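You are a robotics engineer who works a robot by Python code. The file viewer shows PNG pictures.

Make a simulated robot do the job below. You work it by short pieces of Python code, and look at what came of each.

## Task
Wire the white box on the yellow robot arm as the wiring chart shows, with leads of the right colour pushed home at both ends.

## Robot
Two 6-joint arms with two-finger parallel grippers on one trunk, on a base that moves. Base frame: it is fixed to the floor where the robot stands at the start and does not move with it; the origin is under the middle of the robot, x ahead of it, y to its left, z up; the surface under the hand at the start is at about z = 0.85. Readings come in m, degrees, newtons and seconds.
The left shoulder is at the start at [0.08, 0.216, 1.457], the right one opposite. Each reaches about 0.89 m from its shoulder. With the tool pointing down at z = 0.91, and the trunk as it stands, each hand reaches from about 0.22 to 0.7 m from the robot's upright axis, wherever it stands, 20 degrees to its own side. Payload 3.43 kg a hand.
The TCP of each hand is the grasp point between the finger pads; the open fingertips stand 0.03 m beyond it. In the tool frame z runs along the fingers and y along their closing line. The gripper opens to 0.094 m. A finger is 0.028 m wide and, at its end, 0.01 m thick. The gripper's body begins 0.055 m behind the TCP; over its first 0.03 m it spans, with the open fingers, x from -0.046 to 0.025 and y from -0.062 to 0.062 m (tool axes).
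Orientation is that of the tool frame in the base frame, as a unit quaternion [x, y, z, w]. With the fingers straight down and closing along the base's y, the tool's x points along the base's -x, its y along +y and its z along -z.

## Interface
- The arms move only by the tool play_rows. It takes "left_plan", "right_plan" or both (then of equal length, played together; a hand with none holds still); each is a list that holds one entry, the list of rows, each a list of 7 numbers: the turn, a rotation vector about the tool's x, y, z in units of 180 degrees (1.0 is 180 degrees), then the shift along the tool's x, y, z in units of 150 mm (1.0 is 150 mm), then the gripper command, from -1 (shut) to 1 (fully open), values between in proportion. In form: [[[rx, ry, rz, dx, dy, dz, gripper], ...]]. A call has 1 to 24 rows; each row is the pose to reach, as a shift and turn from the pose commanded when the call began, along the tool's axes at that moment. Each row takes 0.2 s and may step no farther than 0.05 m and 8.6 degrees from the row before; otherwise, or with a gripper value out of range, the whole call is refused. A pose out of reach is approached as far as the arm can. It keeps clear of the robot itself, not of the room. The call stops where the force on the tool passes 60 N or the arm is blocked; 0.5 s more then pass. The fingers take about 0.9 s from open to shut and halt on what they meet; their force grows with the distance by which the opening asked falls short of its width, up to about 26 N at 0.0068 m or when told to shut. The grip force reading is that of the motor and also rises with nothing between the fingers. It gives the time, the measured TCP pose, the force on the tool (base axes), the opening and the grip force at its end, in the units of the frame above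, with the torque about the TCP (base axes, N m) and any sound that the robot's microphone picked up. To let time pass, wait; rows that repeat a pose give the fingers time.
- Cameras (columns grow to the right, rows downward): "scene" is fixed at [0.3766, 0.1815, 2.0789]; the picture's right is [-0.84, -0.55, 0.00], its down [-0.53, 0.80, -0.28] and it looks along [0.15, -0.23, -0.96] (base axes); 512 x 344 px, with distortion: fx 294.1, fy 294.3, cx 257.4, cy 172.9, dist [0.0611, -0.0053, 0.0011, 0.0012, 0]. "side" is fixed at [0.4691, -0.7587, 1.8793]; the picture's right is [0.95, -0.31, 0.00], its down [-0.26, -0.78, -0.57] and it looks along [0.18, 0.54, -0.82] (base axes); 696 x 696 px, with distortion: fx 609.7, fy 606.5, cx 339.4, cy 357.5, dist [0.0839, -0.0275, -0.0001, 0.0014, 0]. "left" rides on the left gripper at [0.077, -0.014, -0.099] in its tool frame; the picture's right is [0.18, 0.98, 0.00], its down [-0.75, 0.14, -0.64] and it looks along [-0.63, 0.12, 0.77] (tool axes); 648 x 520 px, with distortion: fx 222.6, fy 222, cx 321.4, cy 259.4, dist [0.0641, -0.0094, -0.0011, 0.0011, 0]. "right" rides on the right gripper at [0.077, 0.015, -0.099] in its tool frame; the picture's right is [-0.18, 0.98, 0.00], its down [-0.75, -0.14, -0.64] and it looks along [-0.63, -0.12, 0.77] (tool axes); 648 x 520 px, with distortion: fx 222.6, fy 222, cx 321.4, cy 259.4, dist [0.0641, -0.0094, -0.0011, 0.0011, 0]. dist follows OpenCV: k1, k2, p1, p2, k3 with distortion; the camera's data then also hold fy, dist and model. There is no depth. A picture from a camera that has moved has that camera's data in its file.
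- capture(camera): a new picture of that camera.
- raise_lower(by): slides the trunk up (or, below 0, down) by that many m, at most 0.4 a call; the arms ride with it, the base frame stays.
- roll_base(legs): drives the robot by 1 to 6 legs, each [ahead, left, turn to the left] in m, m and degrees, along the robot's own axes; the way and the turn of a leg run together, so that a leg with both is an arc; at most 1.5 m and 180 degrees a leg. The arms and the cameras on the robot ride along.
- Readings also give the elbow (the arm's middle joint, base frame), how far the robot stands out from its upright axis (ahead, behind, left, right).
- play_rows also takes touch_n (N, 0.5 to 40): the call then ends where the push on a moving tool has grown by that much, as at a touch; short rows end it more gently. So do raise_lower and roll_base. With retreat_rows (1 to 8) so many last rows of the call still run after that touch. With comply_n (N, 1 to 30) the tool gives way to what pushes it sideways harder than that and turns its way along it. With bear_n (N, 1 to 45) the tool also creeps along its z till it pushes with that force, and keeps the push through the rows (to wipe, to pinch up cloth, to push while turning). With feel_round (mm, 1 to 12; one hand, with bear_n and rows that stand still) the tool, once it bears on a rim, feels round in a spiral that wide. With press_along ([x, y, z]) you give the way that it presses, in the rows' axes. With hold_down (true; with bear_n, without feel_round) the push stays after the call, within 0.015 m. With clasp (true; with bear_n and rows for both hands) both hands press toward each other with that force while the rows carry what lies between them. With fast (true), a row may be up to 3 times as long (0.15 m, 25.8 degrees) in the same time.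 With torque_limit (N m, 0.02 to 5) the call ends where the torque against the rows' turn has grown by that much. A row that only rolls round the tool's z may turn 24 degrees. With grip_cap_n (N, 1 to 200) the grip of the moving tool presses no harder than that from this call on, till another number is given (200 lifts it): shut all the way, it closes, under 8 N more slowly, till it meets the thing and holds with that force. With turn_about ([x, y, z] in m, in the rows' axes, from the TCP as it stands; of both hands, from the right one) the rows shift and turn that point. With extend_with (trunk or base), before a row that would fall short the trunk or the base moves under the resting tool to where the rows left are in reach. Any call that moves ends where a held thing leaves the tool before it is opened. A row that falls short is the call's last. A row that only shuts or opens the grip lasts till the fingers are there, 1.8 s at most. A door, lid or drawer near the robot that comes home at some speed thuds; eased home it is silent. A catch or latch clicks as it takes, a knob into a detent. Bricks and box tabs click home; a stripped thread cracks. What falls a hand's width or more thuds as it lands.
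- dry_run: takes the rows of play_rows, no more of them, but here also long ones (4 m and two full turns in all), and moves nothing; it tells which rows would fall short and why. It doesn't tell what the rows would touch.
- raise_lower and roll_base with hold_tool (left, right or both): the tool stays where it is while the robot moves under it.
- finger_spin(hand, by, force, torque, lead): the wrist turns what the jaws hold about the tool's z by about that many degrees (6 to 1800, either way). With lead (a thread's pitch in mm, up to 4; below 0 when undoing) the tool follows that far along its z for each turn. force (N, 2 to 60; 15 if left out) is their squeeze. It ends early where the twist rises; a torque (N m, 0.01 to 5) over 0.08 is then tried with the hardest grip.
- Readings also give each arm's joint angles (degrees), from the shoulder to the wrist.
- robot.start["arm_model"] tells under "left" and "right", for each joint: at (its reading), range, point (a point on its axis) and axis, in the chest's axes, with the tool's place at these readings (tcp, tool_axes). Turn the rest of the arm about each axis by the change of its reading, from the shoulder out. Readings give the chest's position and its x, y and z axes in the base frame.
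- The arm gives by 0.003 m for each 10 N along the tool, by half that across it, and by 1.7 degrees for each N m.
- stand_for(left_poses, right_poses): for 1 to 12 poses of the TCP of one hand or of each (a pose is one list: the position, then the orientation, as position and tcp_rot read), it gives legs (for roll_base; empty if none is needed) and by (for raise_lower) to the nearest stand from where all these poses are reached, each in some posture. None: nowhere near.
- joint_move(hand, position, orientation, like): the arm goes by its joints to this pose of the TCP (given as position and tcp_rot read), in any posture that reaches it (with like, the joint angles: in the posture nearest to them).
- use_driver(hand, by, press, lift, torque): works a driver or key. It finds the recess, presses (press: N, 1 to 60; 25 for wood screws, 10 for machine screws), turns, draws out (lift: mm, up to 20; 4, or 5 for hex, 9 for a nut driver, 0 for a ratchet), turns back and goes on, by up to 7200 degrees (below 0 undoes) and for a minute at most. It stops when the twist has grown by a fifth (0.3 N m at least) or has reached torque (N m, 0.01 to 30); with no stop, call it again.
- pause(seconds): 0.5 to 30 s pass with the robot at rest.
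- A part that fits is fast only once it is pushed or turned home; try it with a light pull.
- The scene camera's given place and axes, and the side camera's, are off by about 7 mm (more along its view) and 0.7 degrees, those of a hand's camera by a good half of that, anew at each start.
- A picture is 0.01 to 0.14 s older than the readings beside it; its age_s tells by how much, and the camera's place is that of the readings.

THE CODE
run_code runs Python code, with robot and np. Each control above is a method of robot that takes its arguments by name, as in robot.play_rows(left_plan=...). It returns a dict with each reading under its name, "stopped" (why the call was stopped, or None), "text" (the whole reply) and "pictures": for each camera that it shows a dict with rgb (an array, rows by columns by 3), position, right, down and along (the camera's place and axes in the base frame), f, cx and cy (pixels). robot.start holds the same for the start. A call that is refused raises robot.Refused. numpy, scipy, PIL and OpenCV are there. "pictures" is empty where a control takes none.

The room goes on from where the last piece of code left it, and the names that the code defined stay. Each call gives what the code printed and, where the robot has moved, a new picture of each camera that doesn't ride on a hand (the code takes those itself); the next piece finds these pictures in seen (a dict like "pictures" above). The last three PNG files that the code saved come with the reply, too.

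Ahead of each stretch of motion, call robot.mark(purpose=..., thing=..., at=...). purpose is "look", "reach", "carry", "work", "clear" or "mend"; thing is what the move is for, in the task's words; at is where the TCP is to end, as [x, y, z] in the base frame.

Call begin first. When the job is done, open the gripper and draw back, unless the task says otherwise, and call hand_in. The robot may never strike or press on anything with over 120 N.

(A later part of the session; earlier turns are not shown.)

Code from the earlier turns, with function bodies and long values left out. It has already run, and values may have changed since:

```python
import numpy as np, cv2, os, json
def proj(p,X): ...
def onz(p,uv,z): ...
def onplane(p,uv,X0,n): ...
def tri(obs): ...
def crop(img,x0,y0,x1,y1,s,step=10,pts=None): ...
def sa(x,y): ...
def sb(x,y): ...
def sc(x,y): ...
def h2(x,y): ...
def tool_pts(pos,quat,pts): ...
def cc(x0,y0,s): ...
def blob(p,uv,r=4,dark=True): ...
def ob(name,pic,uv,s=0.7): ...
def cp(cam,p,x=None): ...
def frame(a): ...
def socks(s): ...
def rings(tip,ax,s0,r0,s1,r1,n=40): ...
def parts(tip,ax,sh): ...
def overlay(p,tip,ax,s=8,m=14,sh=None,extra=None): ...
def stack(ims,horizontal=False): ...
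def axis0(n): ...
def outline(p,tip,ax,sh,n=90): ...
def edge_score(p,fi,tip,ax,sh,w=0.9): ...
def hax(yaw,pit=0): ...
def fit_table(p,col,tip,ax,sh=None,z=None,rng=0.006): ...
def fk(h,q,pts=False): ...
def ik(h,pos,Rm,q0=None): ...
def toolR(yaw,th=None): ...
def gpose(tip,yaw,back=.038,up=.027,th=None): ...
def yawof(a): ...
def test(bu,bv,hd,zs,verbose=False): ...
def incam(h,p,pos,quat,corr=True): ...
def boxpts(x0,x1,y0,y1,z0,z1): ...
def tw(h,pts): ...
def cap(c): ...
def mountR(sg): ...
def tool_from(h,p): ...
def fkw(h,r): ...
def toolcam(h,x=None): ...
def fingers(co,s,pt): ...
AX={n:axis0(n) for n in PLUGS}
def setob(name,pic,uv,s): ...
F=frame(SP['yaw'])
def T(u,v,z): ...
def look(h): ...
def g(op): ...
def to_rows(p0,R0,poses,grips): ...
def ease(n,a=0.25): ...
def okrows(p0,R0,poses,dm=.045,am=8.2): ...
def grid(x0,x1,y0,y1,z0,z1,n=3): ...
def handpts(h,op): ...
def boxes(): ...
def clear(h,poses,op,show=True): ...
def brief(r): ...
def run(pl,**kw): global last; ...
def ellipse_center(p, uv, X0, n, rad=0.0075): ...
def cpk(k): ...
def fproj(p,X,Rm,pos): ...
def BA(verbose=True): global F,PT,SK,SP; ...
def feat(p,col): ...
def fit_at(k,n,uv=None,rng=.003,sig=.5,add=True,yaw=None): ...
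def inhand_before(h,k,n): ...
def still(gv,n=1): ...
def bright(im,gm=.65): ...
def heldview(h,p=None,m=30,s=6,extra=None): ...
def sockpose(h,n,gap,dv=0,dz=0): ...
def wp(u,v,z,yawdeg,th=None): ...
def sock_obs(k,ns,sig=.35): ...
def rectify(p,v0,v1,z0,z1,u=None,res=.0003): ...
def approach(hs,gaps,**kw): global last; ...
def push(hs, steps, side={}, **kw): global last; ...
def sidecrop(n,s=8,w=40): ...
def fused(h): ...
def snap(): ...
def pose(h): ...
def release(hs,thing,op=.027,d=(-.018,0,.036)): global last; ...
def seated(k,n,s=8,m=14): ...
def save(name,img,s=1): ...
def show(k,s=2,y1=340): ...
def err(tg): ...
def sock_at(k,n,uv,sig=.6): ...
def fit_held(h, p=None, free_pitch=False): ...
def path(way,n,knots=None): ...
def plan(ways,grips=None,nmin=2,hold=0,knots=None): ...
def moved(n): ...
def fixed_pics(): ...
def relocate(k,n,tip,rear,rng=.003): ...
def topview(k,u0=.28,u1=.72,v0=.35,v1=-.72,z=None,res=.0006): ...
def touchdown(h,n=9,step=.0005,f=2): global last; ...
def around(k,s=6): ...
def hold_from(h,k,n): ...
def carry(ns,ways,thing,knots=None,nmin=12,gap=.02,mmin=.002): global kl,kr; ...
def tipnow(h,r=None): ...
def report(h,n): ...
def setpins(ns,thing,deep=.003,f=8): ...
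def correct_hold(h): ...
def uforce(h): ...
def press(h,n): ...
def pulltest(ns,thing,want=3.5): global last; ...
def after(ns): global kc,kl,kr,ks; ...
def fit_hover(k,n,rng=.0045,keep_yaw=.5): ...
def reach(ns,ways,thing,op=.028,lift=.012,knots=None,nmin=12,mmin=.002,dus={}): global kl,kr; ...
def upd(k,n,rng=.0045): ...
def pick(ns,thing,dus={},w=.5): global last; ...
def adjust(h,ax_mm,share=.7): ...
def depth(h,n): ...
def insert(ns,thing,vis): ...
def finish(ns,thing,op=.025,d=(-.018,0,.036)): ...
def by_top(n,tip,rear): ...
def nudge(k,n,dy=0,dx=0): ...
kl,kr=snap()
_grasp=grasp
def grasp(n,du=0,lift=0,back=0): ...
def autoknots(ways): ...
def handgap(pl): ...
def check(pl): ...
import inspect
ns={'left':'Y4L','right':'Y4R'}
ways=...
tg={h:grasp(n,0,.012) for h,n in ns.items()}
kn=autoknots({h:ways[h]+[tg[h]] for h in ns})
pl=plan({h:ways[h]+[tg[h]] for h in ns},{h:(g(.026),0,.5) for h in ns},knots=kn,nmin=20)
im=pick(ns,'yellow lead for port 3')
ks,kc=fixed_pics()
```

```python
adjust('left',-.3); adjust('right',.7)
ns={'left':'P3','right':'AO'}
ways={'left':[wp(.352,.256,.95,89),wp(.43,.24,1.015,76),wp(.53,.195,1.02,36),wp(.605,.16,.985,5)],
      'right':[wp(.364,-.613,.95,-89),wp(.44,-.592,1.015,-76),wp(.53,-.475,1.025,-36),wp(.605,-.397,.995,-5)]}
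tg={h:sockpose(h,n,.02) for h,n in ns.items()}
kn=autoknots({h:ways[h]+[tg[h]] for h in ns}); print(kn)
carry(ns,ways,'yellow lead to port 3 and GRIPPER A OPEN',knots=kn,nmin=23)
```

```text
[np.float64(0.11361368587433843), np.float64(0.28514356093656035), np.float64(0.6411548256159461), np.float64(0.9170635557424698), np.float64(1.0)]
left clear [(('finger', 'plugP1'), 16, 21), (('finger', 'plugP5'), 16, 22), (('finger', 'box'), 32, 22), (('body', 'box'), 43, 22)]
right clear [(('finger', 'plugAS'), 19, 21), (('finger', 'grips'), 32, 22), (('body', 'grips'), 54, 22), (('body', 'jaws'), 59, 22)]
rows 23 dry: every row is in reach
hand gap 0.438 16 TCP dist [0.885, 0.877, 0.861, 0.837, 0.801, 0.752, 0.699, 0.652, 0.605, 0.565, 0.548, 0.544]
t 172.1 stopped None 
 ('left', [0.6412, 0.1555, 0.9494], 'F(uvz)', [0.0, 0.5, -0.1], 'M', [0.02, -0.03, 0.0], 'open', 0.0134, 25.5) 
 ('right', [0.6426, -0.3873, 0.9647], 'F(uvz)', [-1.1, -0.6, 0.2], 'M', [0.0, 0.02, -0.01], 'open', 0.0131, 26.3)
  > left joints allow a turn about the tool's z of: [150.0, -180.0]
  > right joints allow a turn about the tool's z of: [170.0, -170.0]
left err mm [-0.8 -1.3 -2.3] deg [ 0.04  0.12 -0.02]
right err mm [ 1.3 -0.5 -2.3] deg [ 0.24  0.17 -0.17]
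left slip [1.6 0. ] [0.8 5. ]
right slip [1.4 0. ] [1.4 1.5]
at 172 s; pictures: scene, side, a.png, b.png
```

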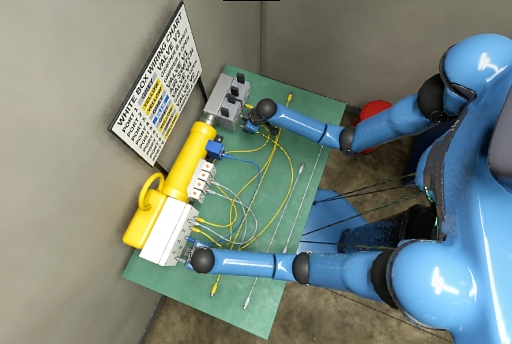

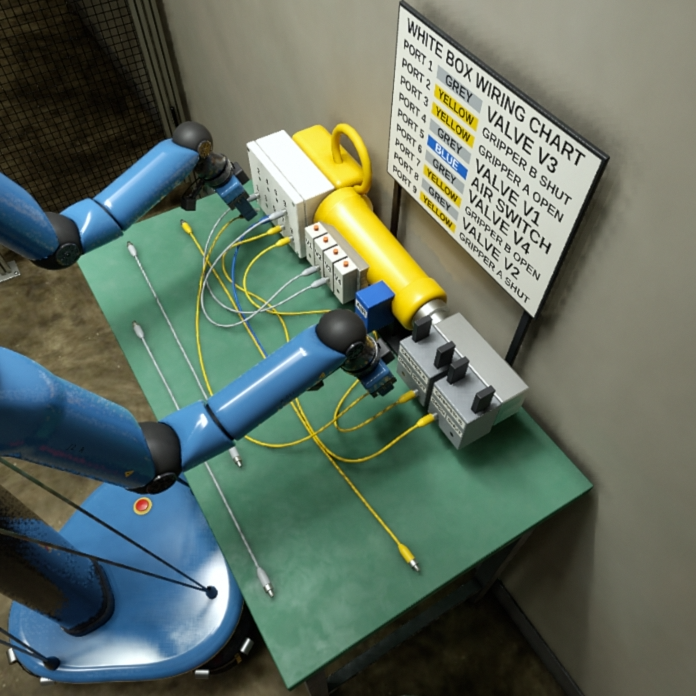

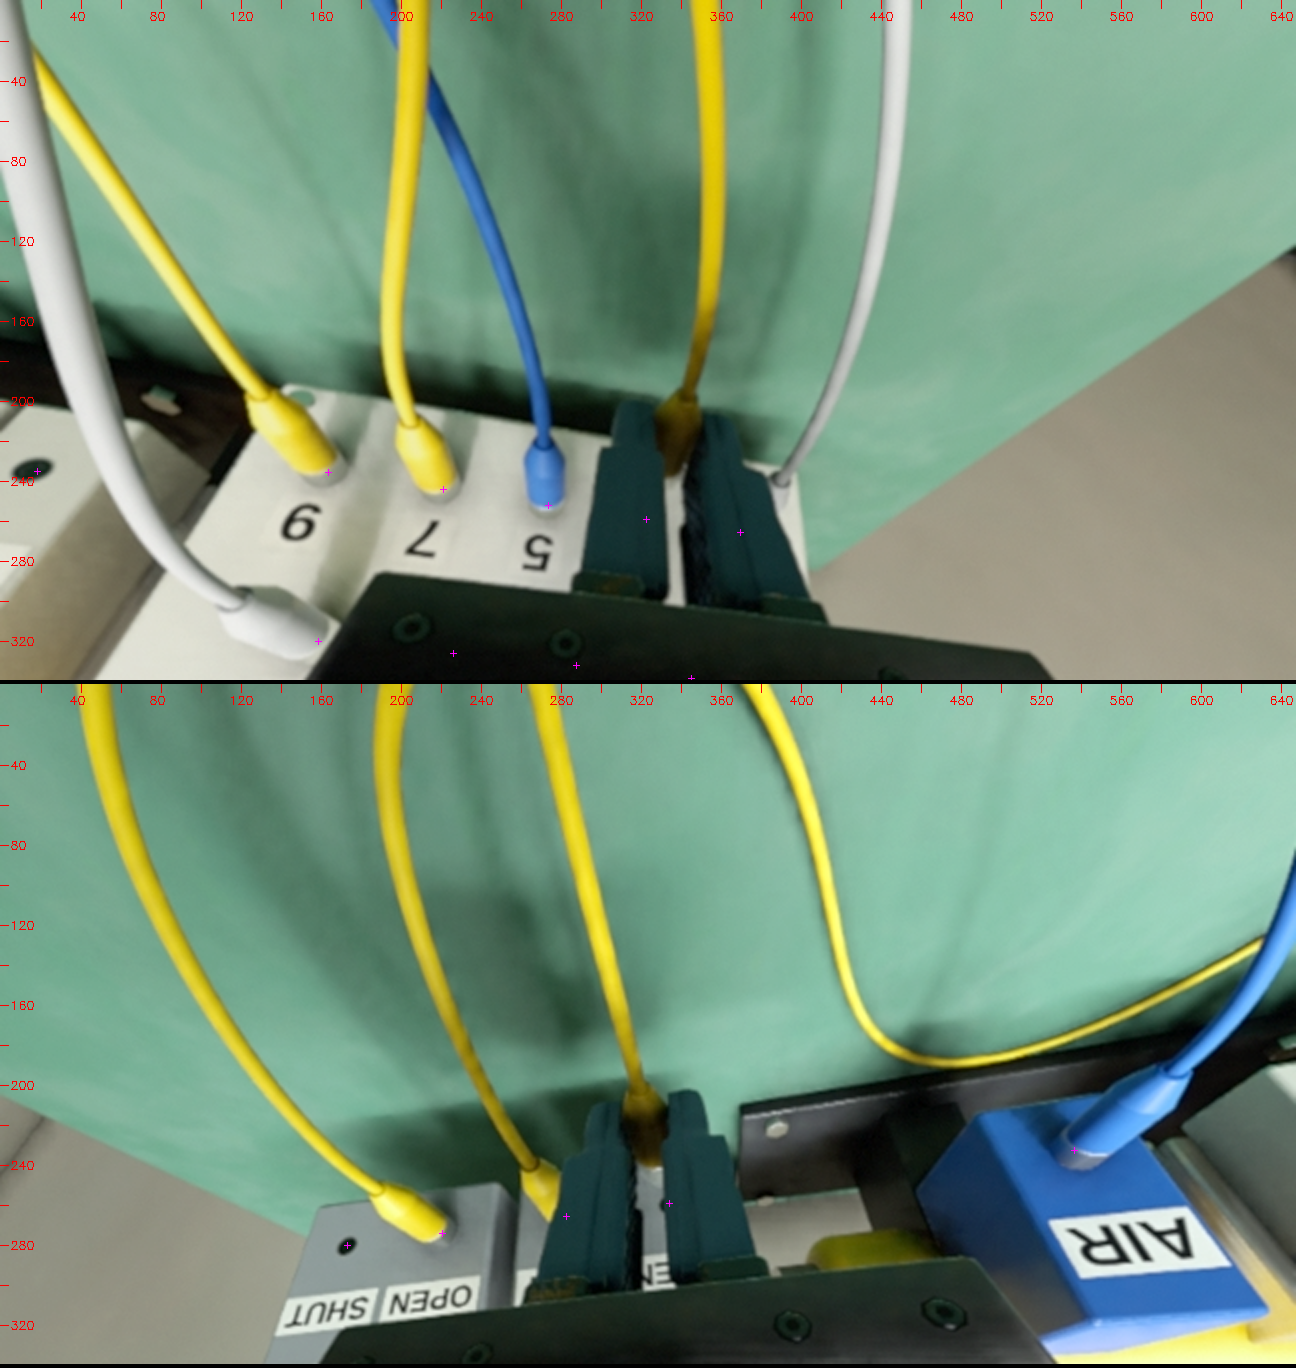

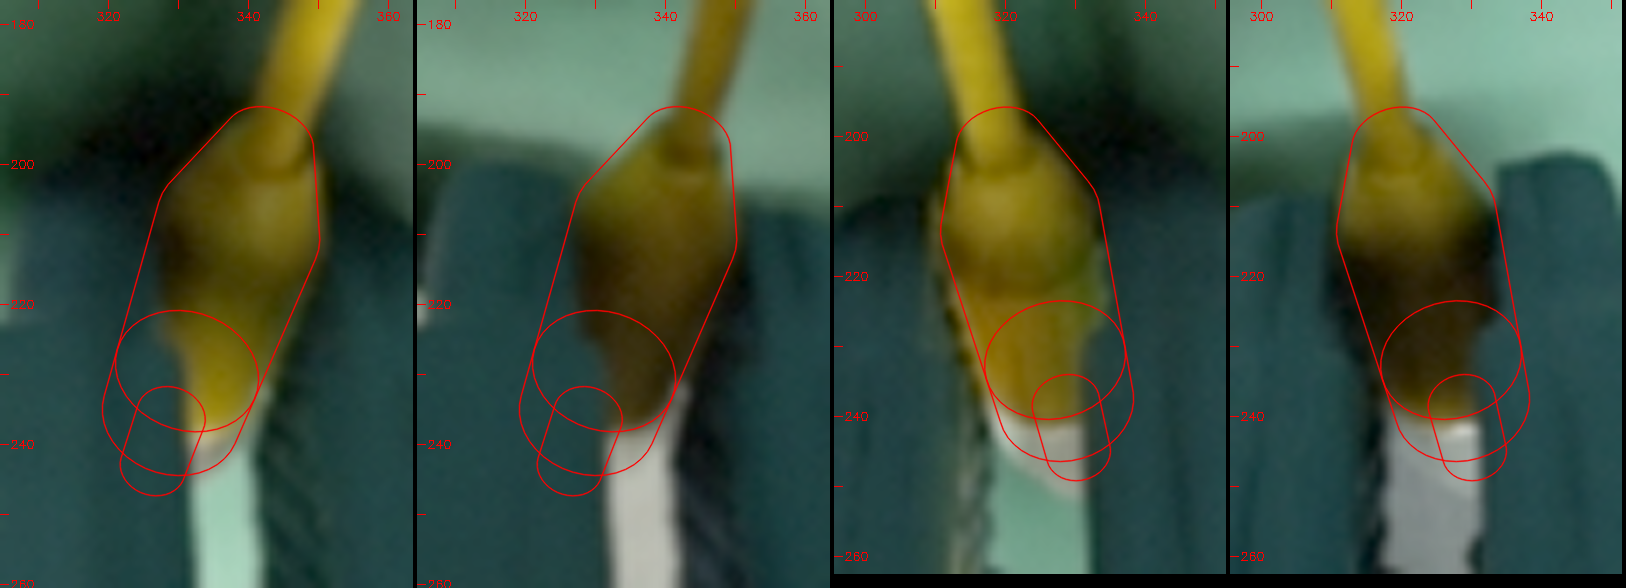

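```python
adjust('left',-.2)
ok=insert(ns,'yellow lead into port 3 and GRIPPER A OPEN',{'left':['V1'],'right':['BS']})
print(ok)
def finish(ns,thing,op=.025,d=(-.018,0,.036)):
    if pulltest(ns,thing,want=4):
        release(ns,thing,op,d); after(ns)
    else: print('PULL TEST DOUBTFUL')
if ok: finish(ns,'yellow lead')
```

```text
L34 V1 dv,dz [-1.4 -0.2] r 4.4
R34 BS dv,dz [0.1 0.4] r 4.1
left P3 tip-socket mm [-20.6  -0.7  -2.5]
right AO tip-socket mm [-18.9  -0.6  -2.6]
t 175.2 stopped None 
 ('left', [0.6638, 0.1569, 0.9516], 'F(uvz)', [-3.7, -1.4, -1.5], 'M', [-0.05, 0.13, -0.05], 'open', 0.0134, 25.9) 
 ('right', [0.662, -0.3872, 0.9659], 'F(uvz)', [-6.1, 2.2, -2.5], 'M', [0.0, 0.18, 0.02], 'open', 0.0131, 25.7)
  > left joints allow a turn about the tool's z of: [150.0, -180.0]
  > right joints allow a turn about the tool's z of: [170.0, -170.0]
left P3 tip-socket mm [ 1.2  0.1 -0.2]
right AO tip-socket mm [ 0.5 -0.1 -0.6]
t 178.9 stopped stopped in row 16 (left hand): the force on the tool changed by as much as was asked; the commanded pose now lies on the row's line, as far along as the tool got 
 ('left', [0.6721, 0.157, 0.9525], 'F(uvz)', [-5.2, -0.0, -0.7], 'M', [-0.03, 0.1, 0.01], 'open', 0.0134, 26.0) 
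 ('right', [0.6641, -0.3867, 0.9658], 'F(uvz)', [-3.6, 0.2, -0.5], 'M', [-0.03, 0.09, 0.02], 'open', 0.0131, 25.8)
  > left joints allow a turn about the tool's z of: [150.0, -180.0]
  > heard: snap
  > stopped in row 16 (left hand): the force on the tool changed by as much as was asked; the commanded pose now lies on the row's line, as far along as the tool got
left P3 tip-socket mm [10.1 -0.5  0.1]
t 182.4 stopped stopped in row 15 (right hand): the force on the tool changed by as much as was asked; the commanded pose now lies on the row's line, as far along as the tool got 
 ('left', [0.672, 0.1569, 0.9523], 'F(uvz)', [-6.4, -0.9, -1.2], 'M', [-0.06, 0.15, -0.07], 'open', 0.0134, 25.7) 
 ('right', [0.6688, -0.3872, 0.9658], 'F(uvz)', [-6.1, -0.8, -0.5], 'M', [-0.03, 0.14, -0.05], 'open', 0.0131, 25.8)
  > right joints allow a turn about the tool's z of: [170.0, -170.0]
  > heard: snap
  > stopped in row 15 (right hand): the force on the tool changed by as much as was asked; the commanded pose now lies on the row's line, as far along as the tool got
right AO tip-socket mm [ 8.  -0.1 -2. ]
True
t 183.7 stopped None 
 ('left', [0.6714, 0.157, 0.951], 'F(uvz)', [5.7, 0.8, -0.1], 'M', [0.05, -0.19, 0.03], 'open', 0.0134, 26.2) 
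 ('right', [0.6685, -0.387, 0.9655], 'F(uvz)', [3.6, -2.8, -0.3], 'M', [0.01, -0.13, -0.07], 'open', 0.0131, 26.5)
  > left joints allow a turn about the tool's z of: [150.0, -180.0]
  > right joints allow a turn about the tool's z of: [170.0, -170.0]
left came back -0.4 mm at 5.7 N
right came back 0.2 mm at 3.6 N
t 186.3 stopped None 
 ('left', [0.6494, 0.1557, 0.9858], 'F(uvz)', [-0.3, -0.8, 0.3], 'M', [-0.02, -0.03, 0.01], 'open', 0.0255, 0.1) 
 ('right', [0.6474, -0.3857, 1.0005], 'F(uvz)', [-0.2, -0.4, -0.5], 'M', [0.04, 0.01, 0.01], 'open', 0.0249, 0.0)
  > left joints allow a turn about the tool's z of: [150.0, -180.0]
  > right joints allow a turn about the tool's z of: [170.0, -170.0]
at 186 s; pictures: scene, side, a.png, b.png, c.png
```

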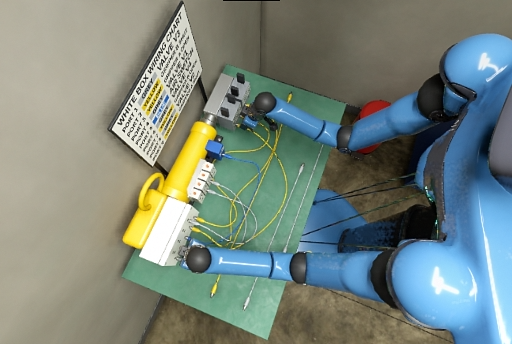

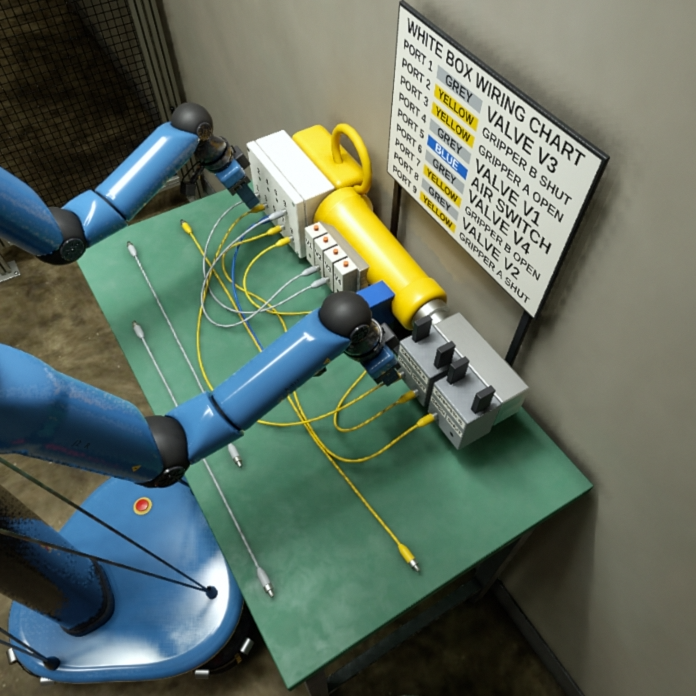

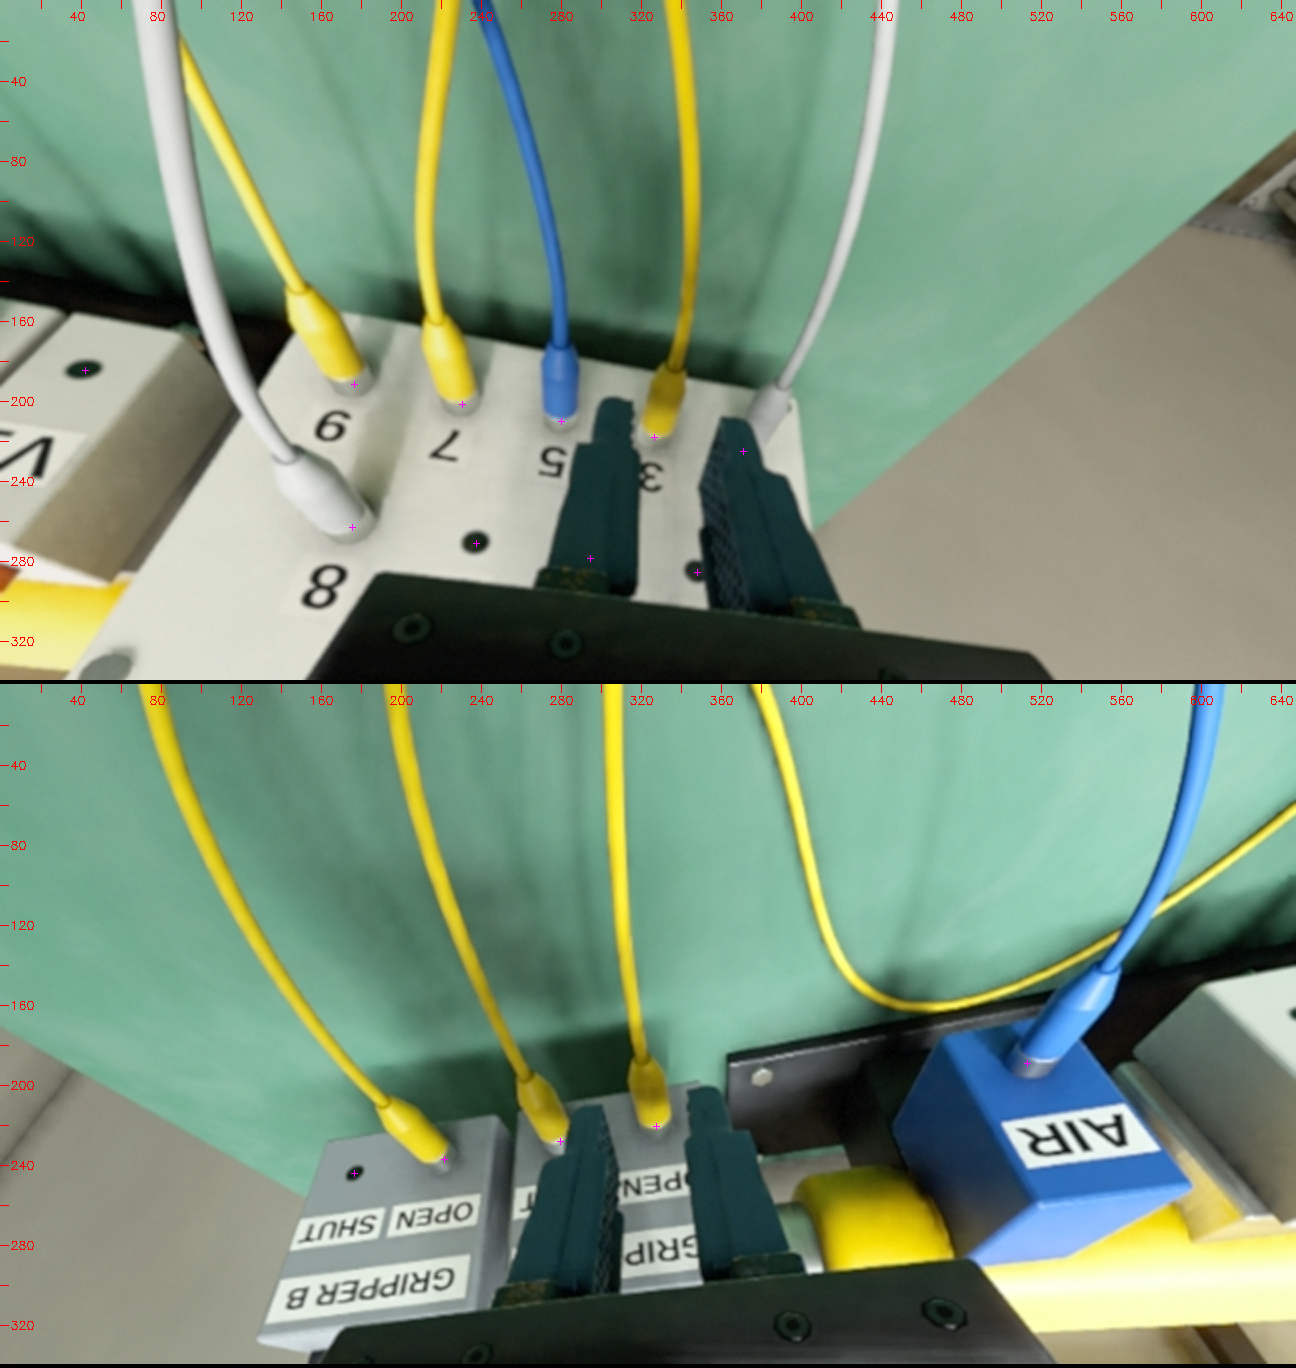

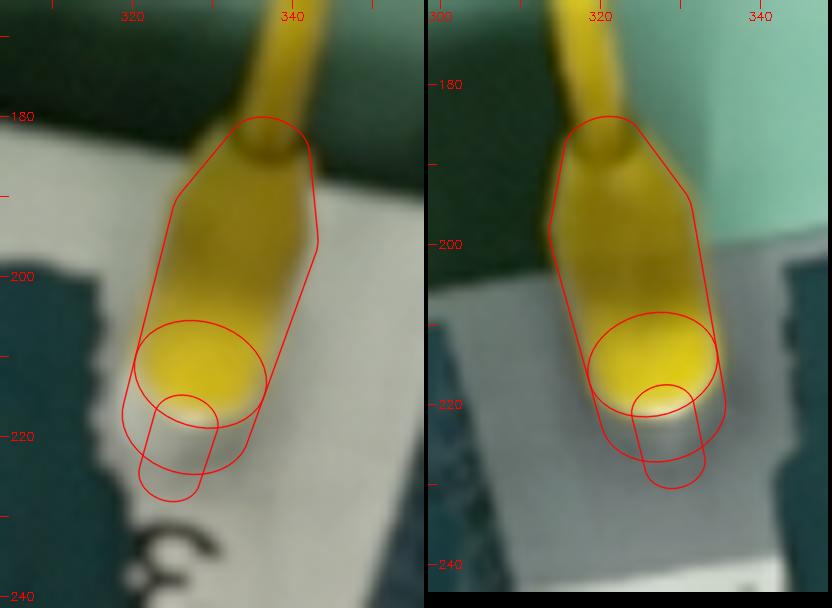

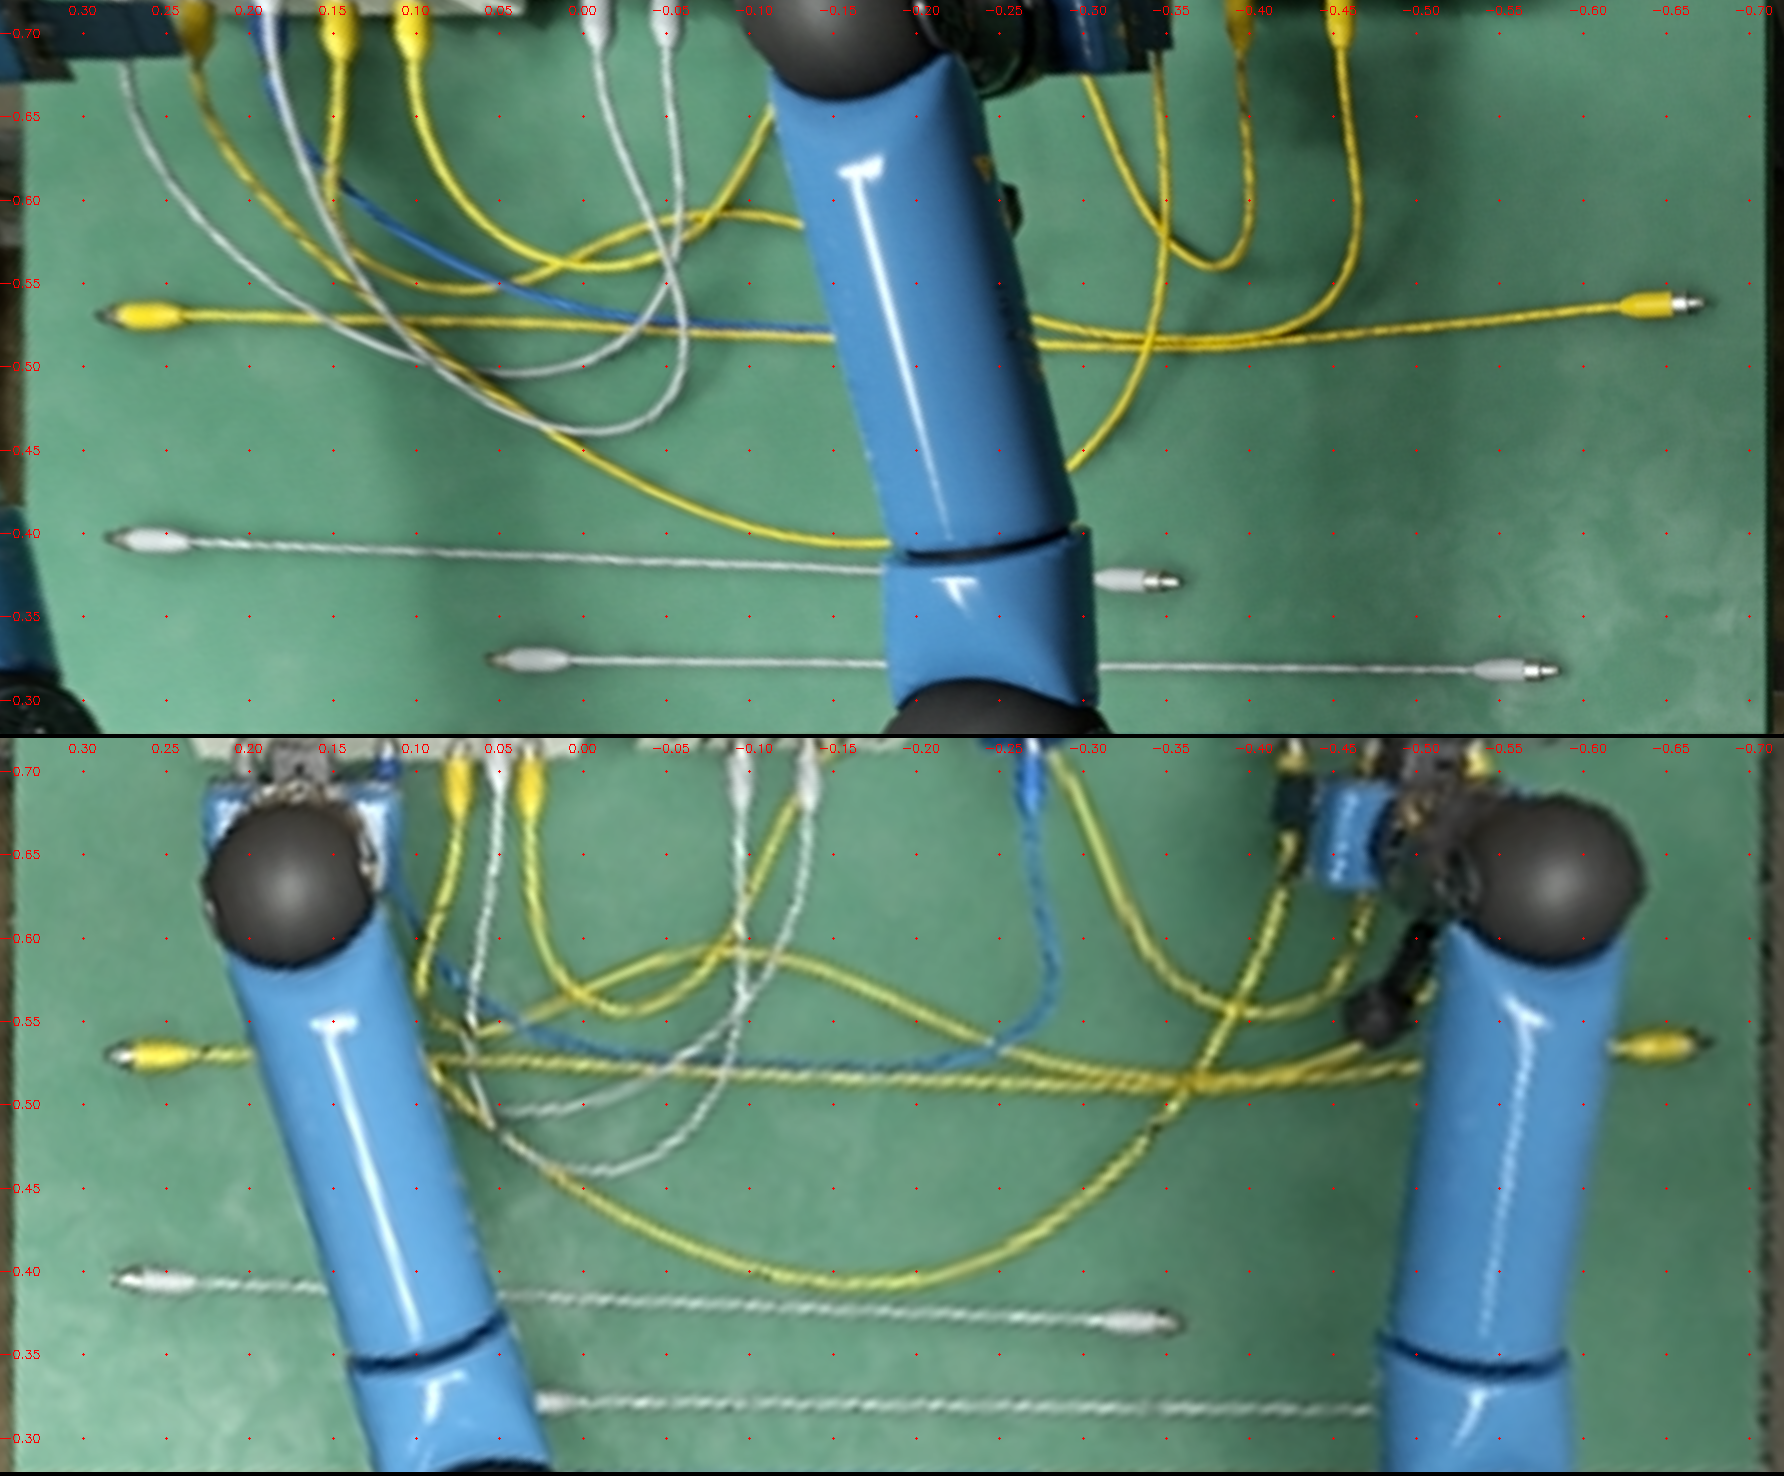

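```python
for n in['Y3L','Y3R','G3L','G3R','G4L','G4R']:
    a=F@AX[n]; print(n,(F@PT['t'+n]).round(4),round(np.degrees(np.arctan2(a[1],a[0])),1))
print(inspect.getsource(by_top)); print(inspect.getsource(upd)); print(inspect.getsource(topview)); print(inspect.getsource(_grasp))
tv=topview(ks); print(type(tv),getattr(tv,'shape',None) or tv.size)
```

```text
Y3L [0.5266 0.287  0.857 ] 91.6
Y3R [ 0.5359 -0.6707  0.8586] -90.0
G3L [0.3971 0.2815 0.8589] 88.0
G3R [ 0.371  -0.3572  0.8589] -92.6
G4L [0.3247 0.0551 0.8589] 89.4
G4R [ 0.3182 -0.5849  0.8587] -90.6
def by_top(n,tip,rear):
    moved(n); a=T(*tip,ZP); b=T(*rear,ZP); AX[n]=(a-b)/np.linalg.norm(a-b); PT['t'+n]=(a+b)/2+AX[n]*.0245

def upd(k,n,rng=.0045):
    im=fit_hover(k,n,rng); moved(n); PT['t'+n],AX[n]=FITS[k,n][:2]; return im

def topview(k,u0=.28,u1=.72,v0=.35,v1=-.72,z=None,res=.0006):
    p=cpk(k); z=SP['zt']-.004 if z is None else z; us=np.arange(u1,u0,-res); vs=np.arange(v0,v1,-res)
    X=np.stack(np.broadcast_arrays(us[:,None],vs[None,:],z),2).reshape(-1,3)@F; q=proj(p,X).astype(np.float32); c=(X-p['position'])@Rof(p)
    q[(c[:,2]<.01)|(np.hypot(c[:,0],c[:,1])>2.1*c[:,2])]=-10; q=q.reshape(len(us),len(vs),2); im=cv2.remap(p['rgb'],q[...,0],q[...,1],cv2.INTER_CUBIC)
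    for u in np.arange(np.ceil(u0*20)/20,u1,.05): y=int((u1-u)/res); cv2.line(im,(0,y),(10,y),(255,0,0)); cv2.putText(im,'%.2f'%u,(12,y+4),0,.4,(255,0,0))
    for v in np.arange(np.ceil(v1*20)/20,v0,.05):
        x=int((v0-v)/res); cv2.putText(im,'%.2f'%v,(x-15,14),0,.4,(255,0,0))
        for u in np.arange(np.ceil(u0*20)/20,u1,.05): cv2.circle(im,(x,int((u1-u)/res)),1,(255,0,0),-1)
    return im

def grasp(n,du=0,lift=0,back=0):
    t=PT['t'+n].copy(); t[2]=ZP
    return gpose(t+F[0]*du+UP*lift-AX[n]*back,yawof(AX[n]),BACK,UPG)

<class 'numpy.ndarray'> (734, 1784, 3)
at 186 s; pictures: none, as the robot has not moved
```

```python
by_top('Y3R',(.5368,-.6707),(.5338,-.6217))
ns={'left':'Y3L','right':'Y3R'}
ways={'left':[wp(.595,.195,1.0,35),wp(.545,.235,.975,75),grasp('Y3L',0,.05,.003)],'right':[wp(.60,-.49,1.005,-33),wp(.55,-.595,.98,-72),grasp('Y3R',0,.05,.004)]}
tg={h:grasp(n,0,.012) for h,n in ns.items()}
kn=autoknots({h:ways[h]+[tg[h]] for h in ns}); print(kn)
reach(ns,ways,'yellow lead for port 2',op=.026,knots=kn,nmin=17)
```

```text
[np.float64(0.35342798155338945), np.float64(0.7588272659234517), np.float64(0.9273892895043541), np.float64(1.0)]
left clear [(('finger', 'plugP3'), 25, 0), (('finger', 'box'), 27, 0), (('finger', 'plugP1'), 27, 0), (('finger', 'plugP5'), 27, 0)]
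right clear [(('finger', 'plugAO'), 25, 0), (('finger', 'plugAS'), 27, 0), (('finger', 'grips'), 27, 0), (('finger', 'plugBO'), 40, 3)]
rows 17 dry: every row is in reach
hand gap 0.452 0 TCP dist [0.549, 0.59, 0.647, 0.701, 0.753, 0.803, 0.849, 0.881, 0.886]
t 190.1 stopped None 
 ('left', [0.529, 0.2509, 0.8966], 'F(uvz)', [0.5, -0.1, -0.1], 'M', [-0.03, 0.0, -0.02], 'open', 0.0255, 0.0) 
 ('right', [0.5356, -0.6343, 0.8936], 'F(uvz)', [-0.2, 0.4, -0.7], 'M', [-0.02, -0.03, 0.0], 'open', 0.0249, 0.0)
  > left joints allow a turn about the tool's z of: [240.0, -100.0]
  > right joints allow a turn about the tool's z of: [100.0, -230.0]
left err mm [ 1.1 -0.   1.8] deg [-0.52 -0.21  0.45]
right err mm [ 0.7  0.1 -1.5] deg [-0.07  0.29 -0.31]
L37 Y3L d [ 2.7 -1.7  0. ] yaw 91.7 was 91.6 0.25
R37 Y3R d [-0.3 -0.8  0. ] yaw -88.1 was -86.5 0.21
at 190 s; pictures: scene, side, a.png, b.png
```

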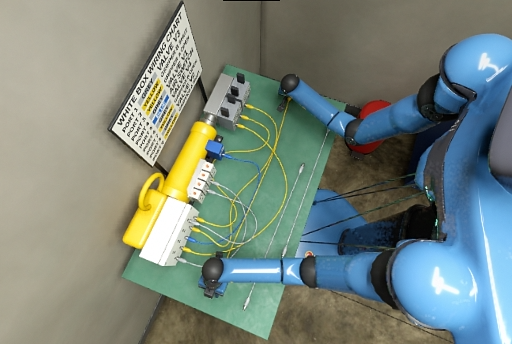

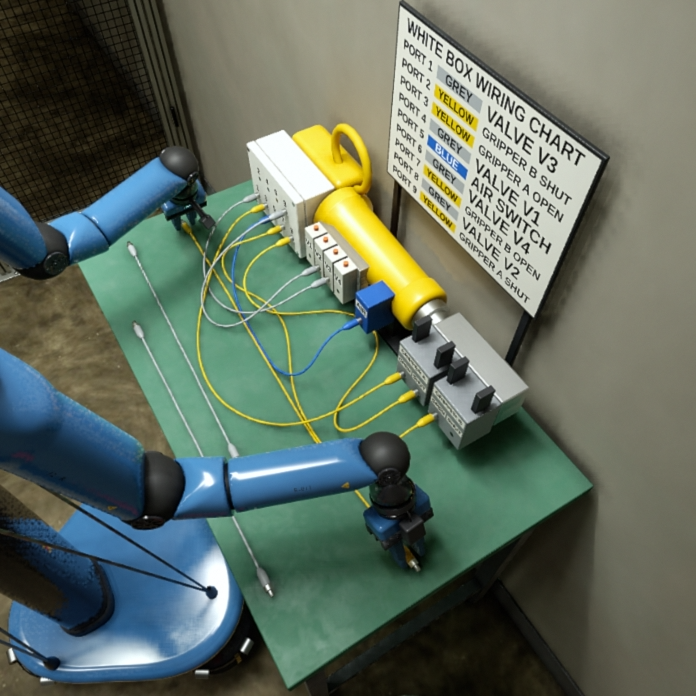

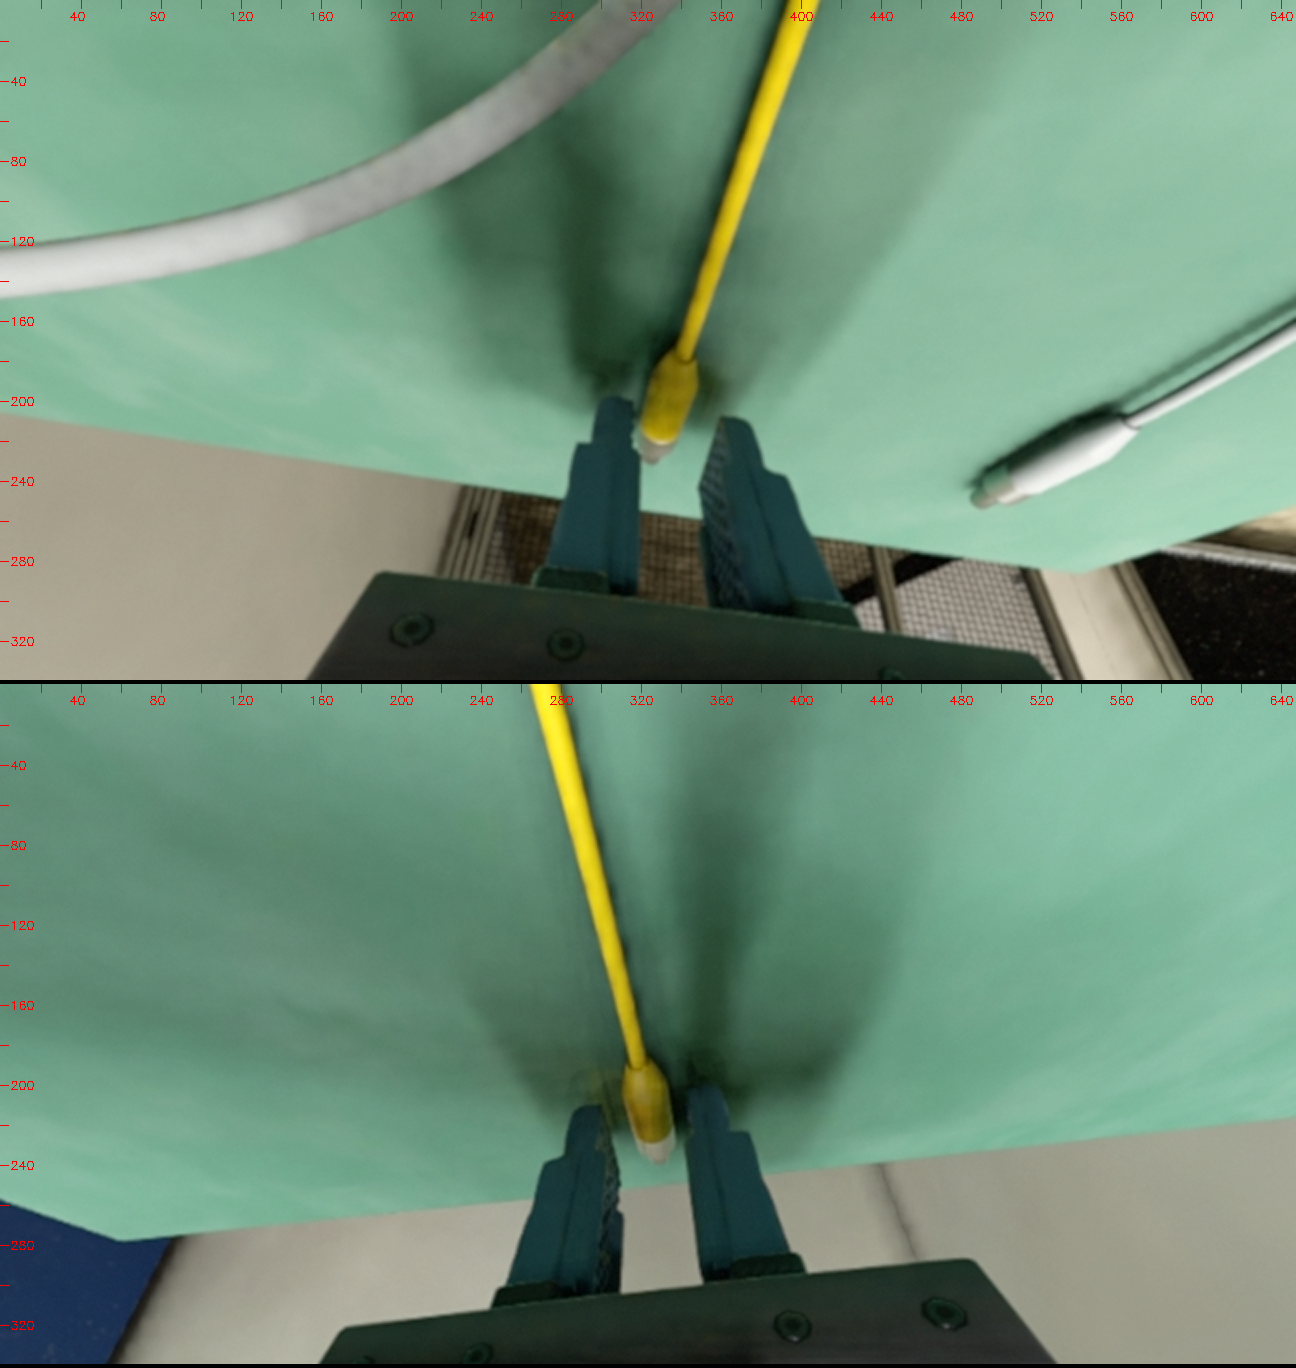

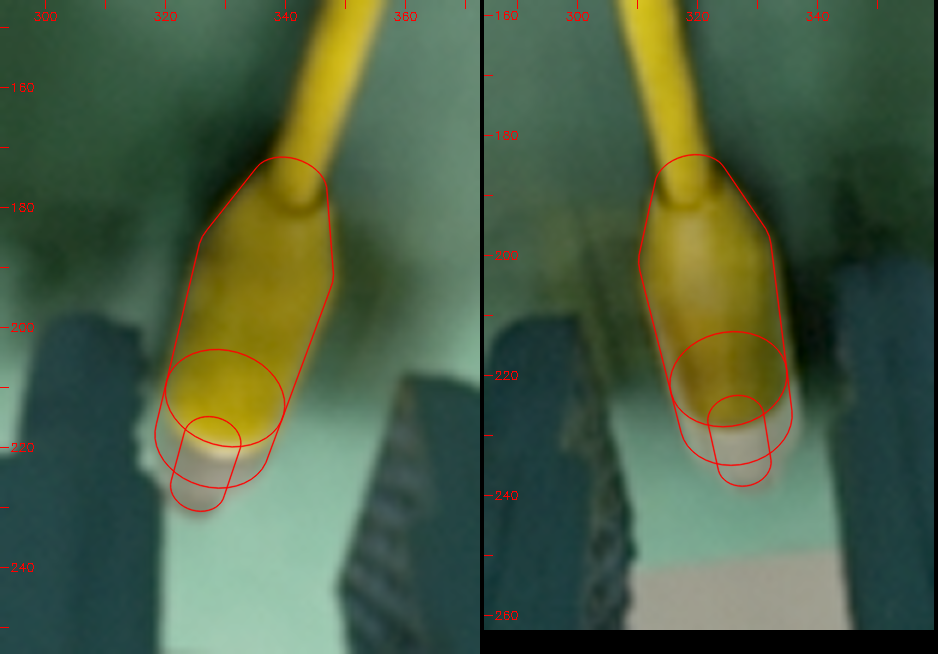

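```python
nudge(kl,'Y3L',.5,0); nudge(kr,'Y3R',.5,.3)
im=pick(ns,'yellow lead for port 2'); save('a.png',im)
```

```text
nudged [-0.1  0.4  0. ]
nudged [ 0.2 -0.5  0. ]
left clear [(('body', 'plugP1'), 79, 1), (('cam', 'plugP5'), 86, 3), (('body', 'plugP3'), 87, 3), (('cam', 'plugP3'), 90, 3)]
right clear [(('cam', 'plugBO'), 91, 3), (('cam', 'plugAS'), 107, 3), (('body', 'plugBO'), 112, 3), (('body', 'grips'), 119, 1)]
t 191.7 stopped None 
 ('left', [0.5288, 0.2495, 0.8831], 'F(uvz)', [-1.7, 0.6, 2.0], 'M', [-0.07, 0.03, -0.01], 'open', 0.0132, 26.5) 
 ('right', [0.5341, -0.6357, 0.8838], 'F(uvz)', [-1.4, 0.7, 4.7], 'M', [-0.02, 0.08, 0.0], 'open', 0.0134, 26.0)
  > left joints allow a turn about the tool's z of: [240.0, -100.0]
  > right joints allow a turn about the tool's z of: [100.0, -240.0]
left z 0.883 ahead by pose 35.6 below 25.7 picture axial -0.2 0.17 free [-0.2 -1. ]
right z 0.8832 ahead by pose 36.2 below 25.9 picture axial -0.2 0.2 free [-0.2 -2. ]
at 192 s; pictures: scene, side, a.png
```

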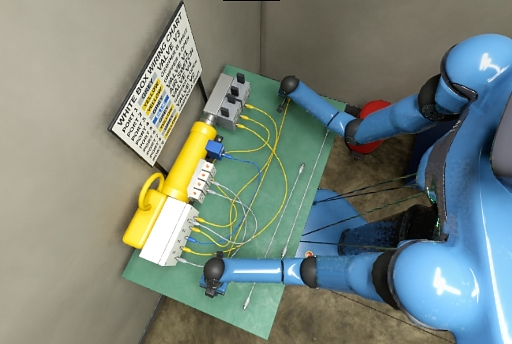

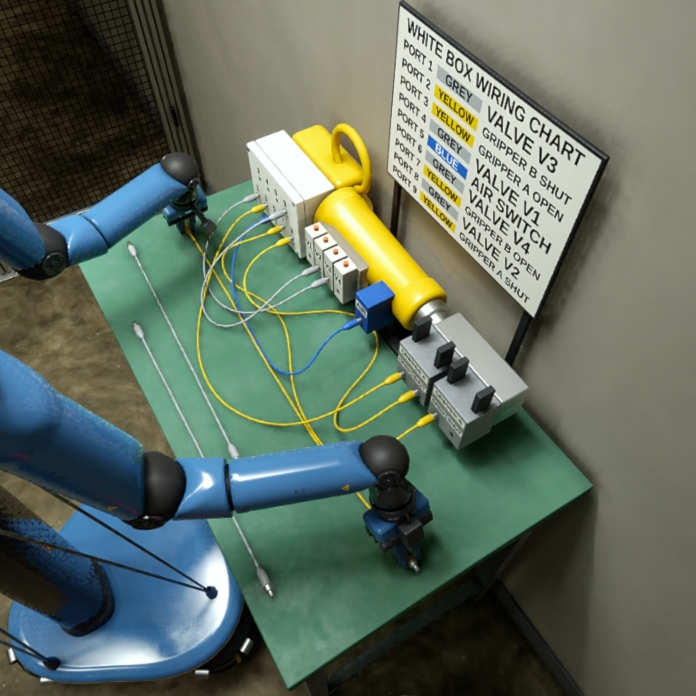

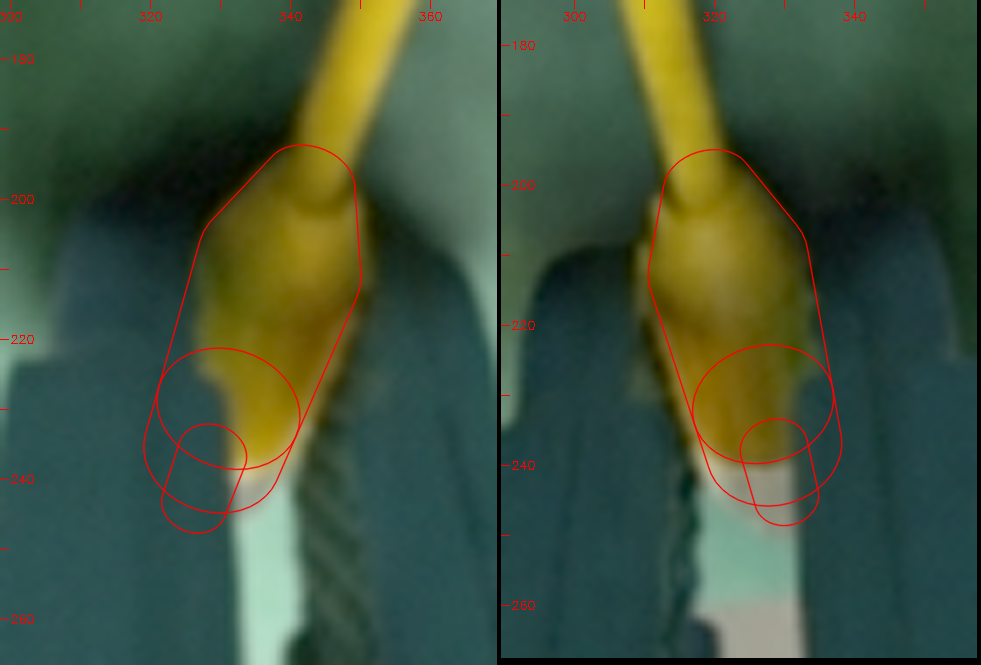

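```python
adjust('left',-.2); adjust('right',-.1)
ns={'left':'P2','right':'BS'}
ways={'left':[wp(.531,.243,.94,87),wp(.555,.225,.993,60),wp(.60,.19,1.011,16)],
      'right':[wp(.536,-.616,.925,-84),wp(.558,-.572,.96,-58),wp(.60,-.538,.972,-15)]}
tg={h:sockpose(h,n,.02) for h,n in ns.items()}
kn=autoknots({h:ways[h]+[tg[h]] for h in ns}); print(kn)
carry(ns,ways,'yellow lead to port 2 and GRIPPER B SHUT',knots=kn,nmin=20)
```

```text
[np.float64(0.1103408670829007), np.float64(0.3864419772985522), np.float64(0.836384527279614), np.float64(1.0)]
left clear [(('finger', 'box'), 32, 19), (('finger', 'plugP3'), 49, 19), (('finger', 'plugP1'), 49, 19), (('body', 'box'), 58, 19)]
right clear [(('finger', 'plugBO'), 20, 19), (('finger', 'grips'), 32, 19), (('body', 'grips'), 54, 19), (('body', 'jaws'), 58, 19)]
rows 20 dry: every row is in reach
hand gap 0.517 8 TCP dist [0.883, 0.865, 0.837, 0.81, 0.788, 0.769, 0.751, 0.734, 0.719, 0.71]
t 196.1 stopped None 
 ('left', [0.6438, 0.1771, 1.0098], 'F(uvz)', [0.2, 0.2, 0.8], 'M', [0.01, 0.0, -0.02], 'open', 0.0131, 25.6) 
 ('right', [0.6423, -0.5302, 0.965], 'F(uvz)', [0.1, 0.4, -0.8], 'M', [0.04, 0.02, -0.01], 'open', 0.0133, 26.1)
  > left joints allow a turn about the tool's z of: [150.0, -190.0]
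  > right joints allow a turn about the tool's z of: [180.0, -150.0]
left err mm [ 1.8 -0.1 -1.1] deg [0.17 0.28 0.23]
right err mm [ 0.5  1.  -2.1] deg [ 0.09 -0.09  0.28]
left slip [2.2 0. ] [1.2 4.5]
right slip [0.6 0. ] [0.4 1. ]
at 196 s; pictures: scene, side, a.png, b.png
```

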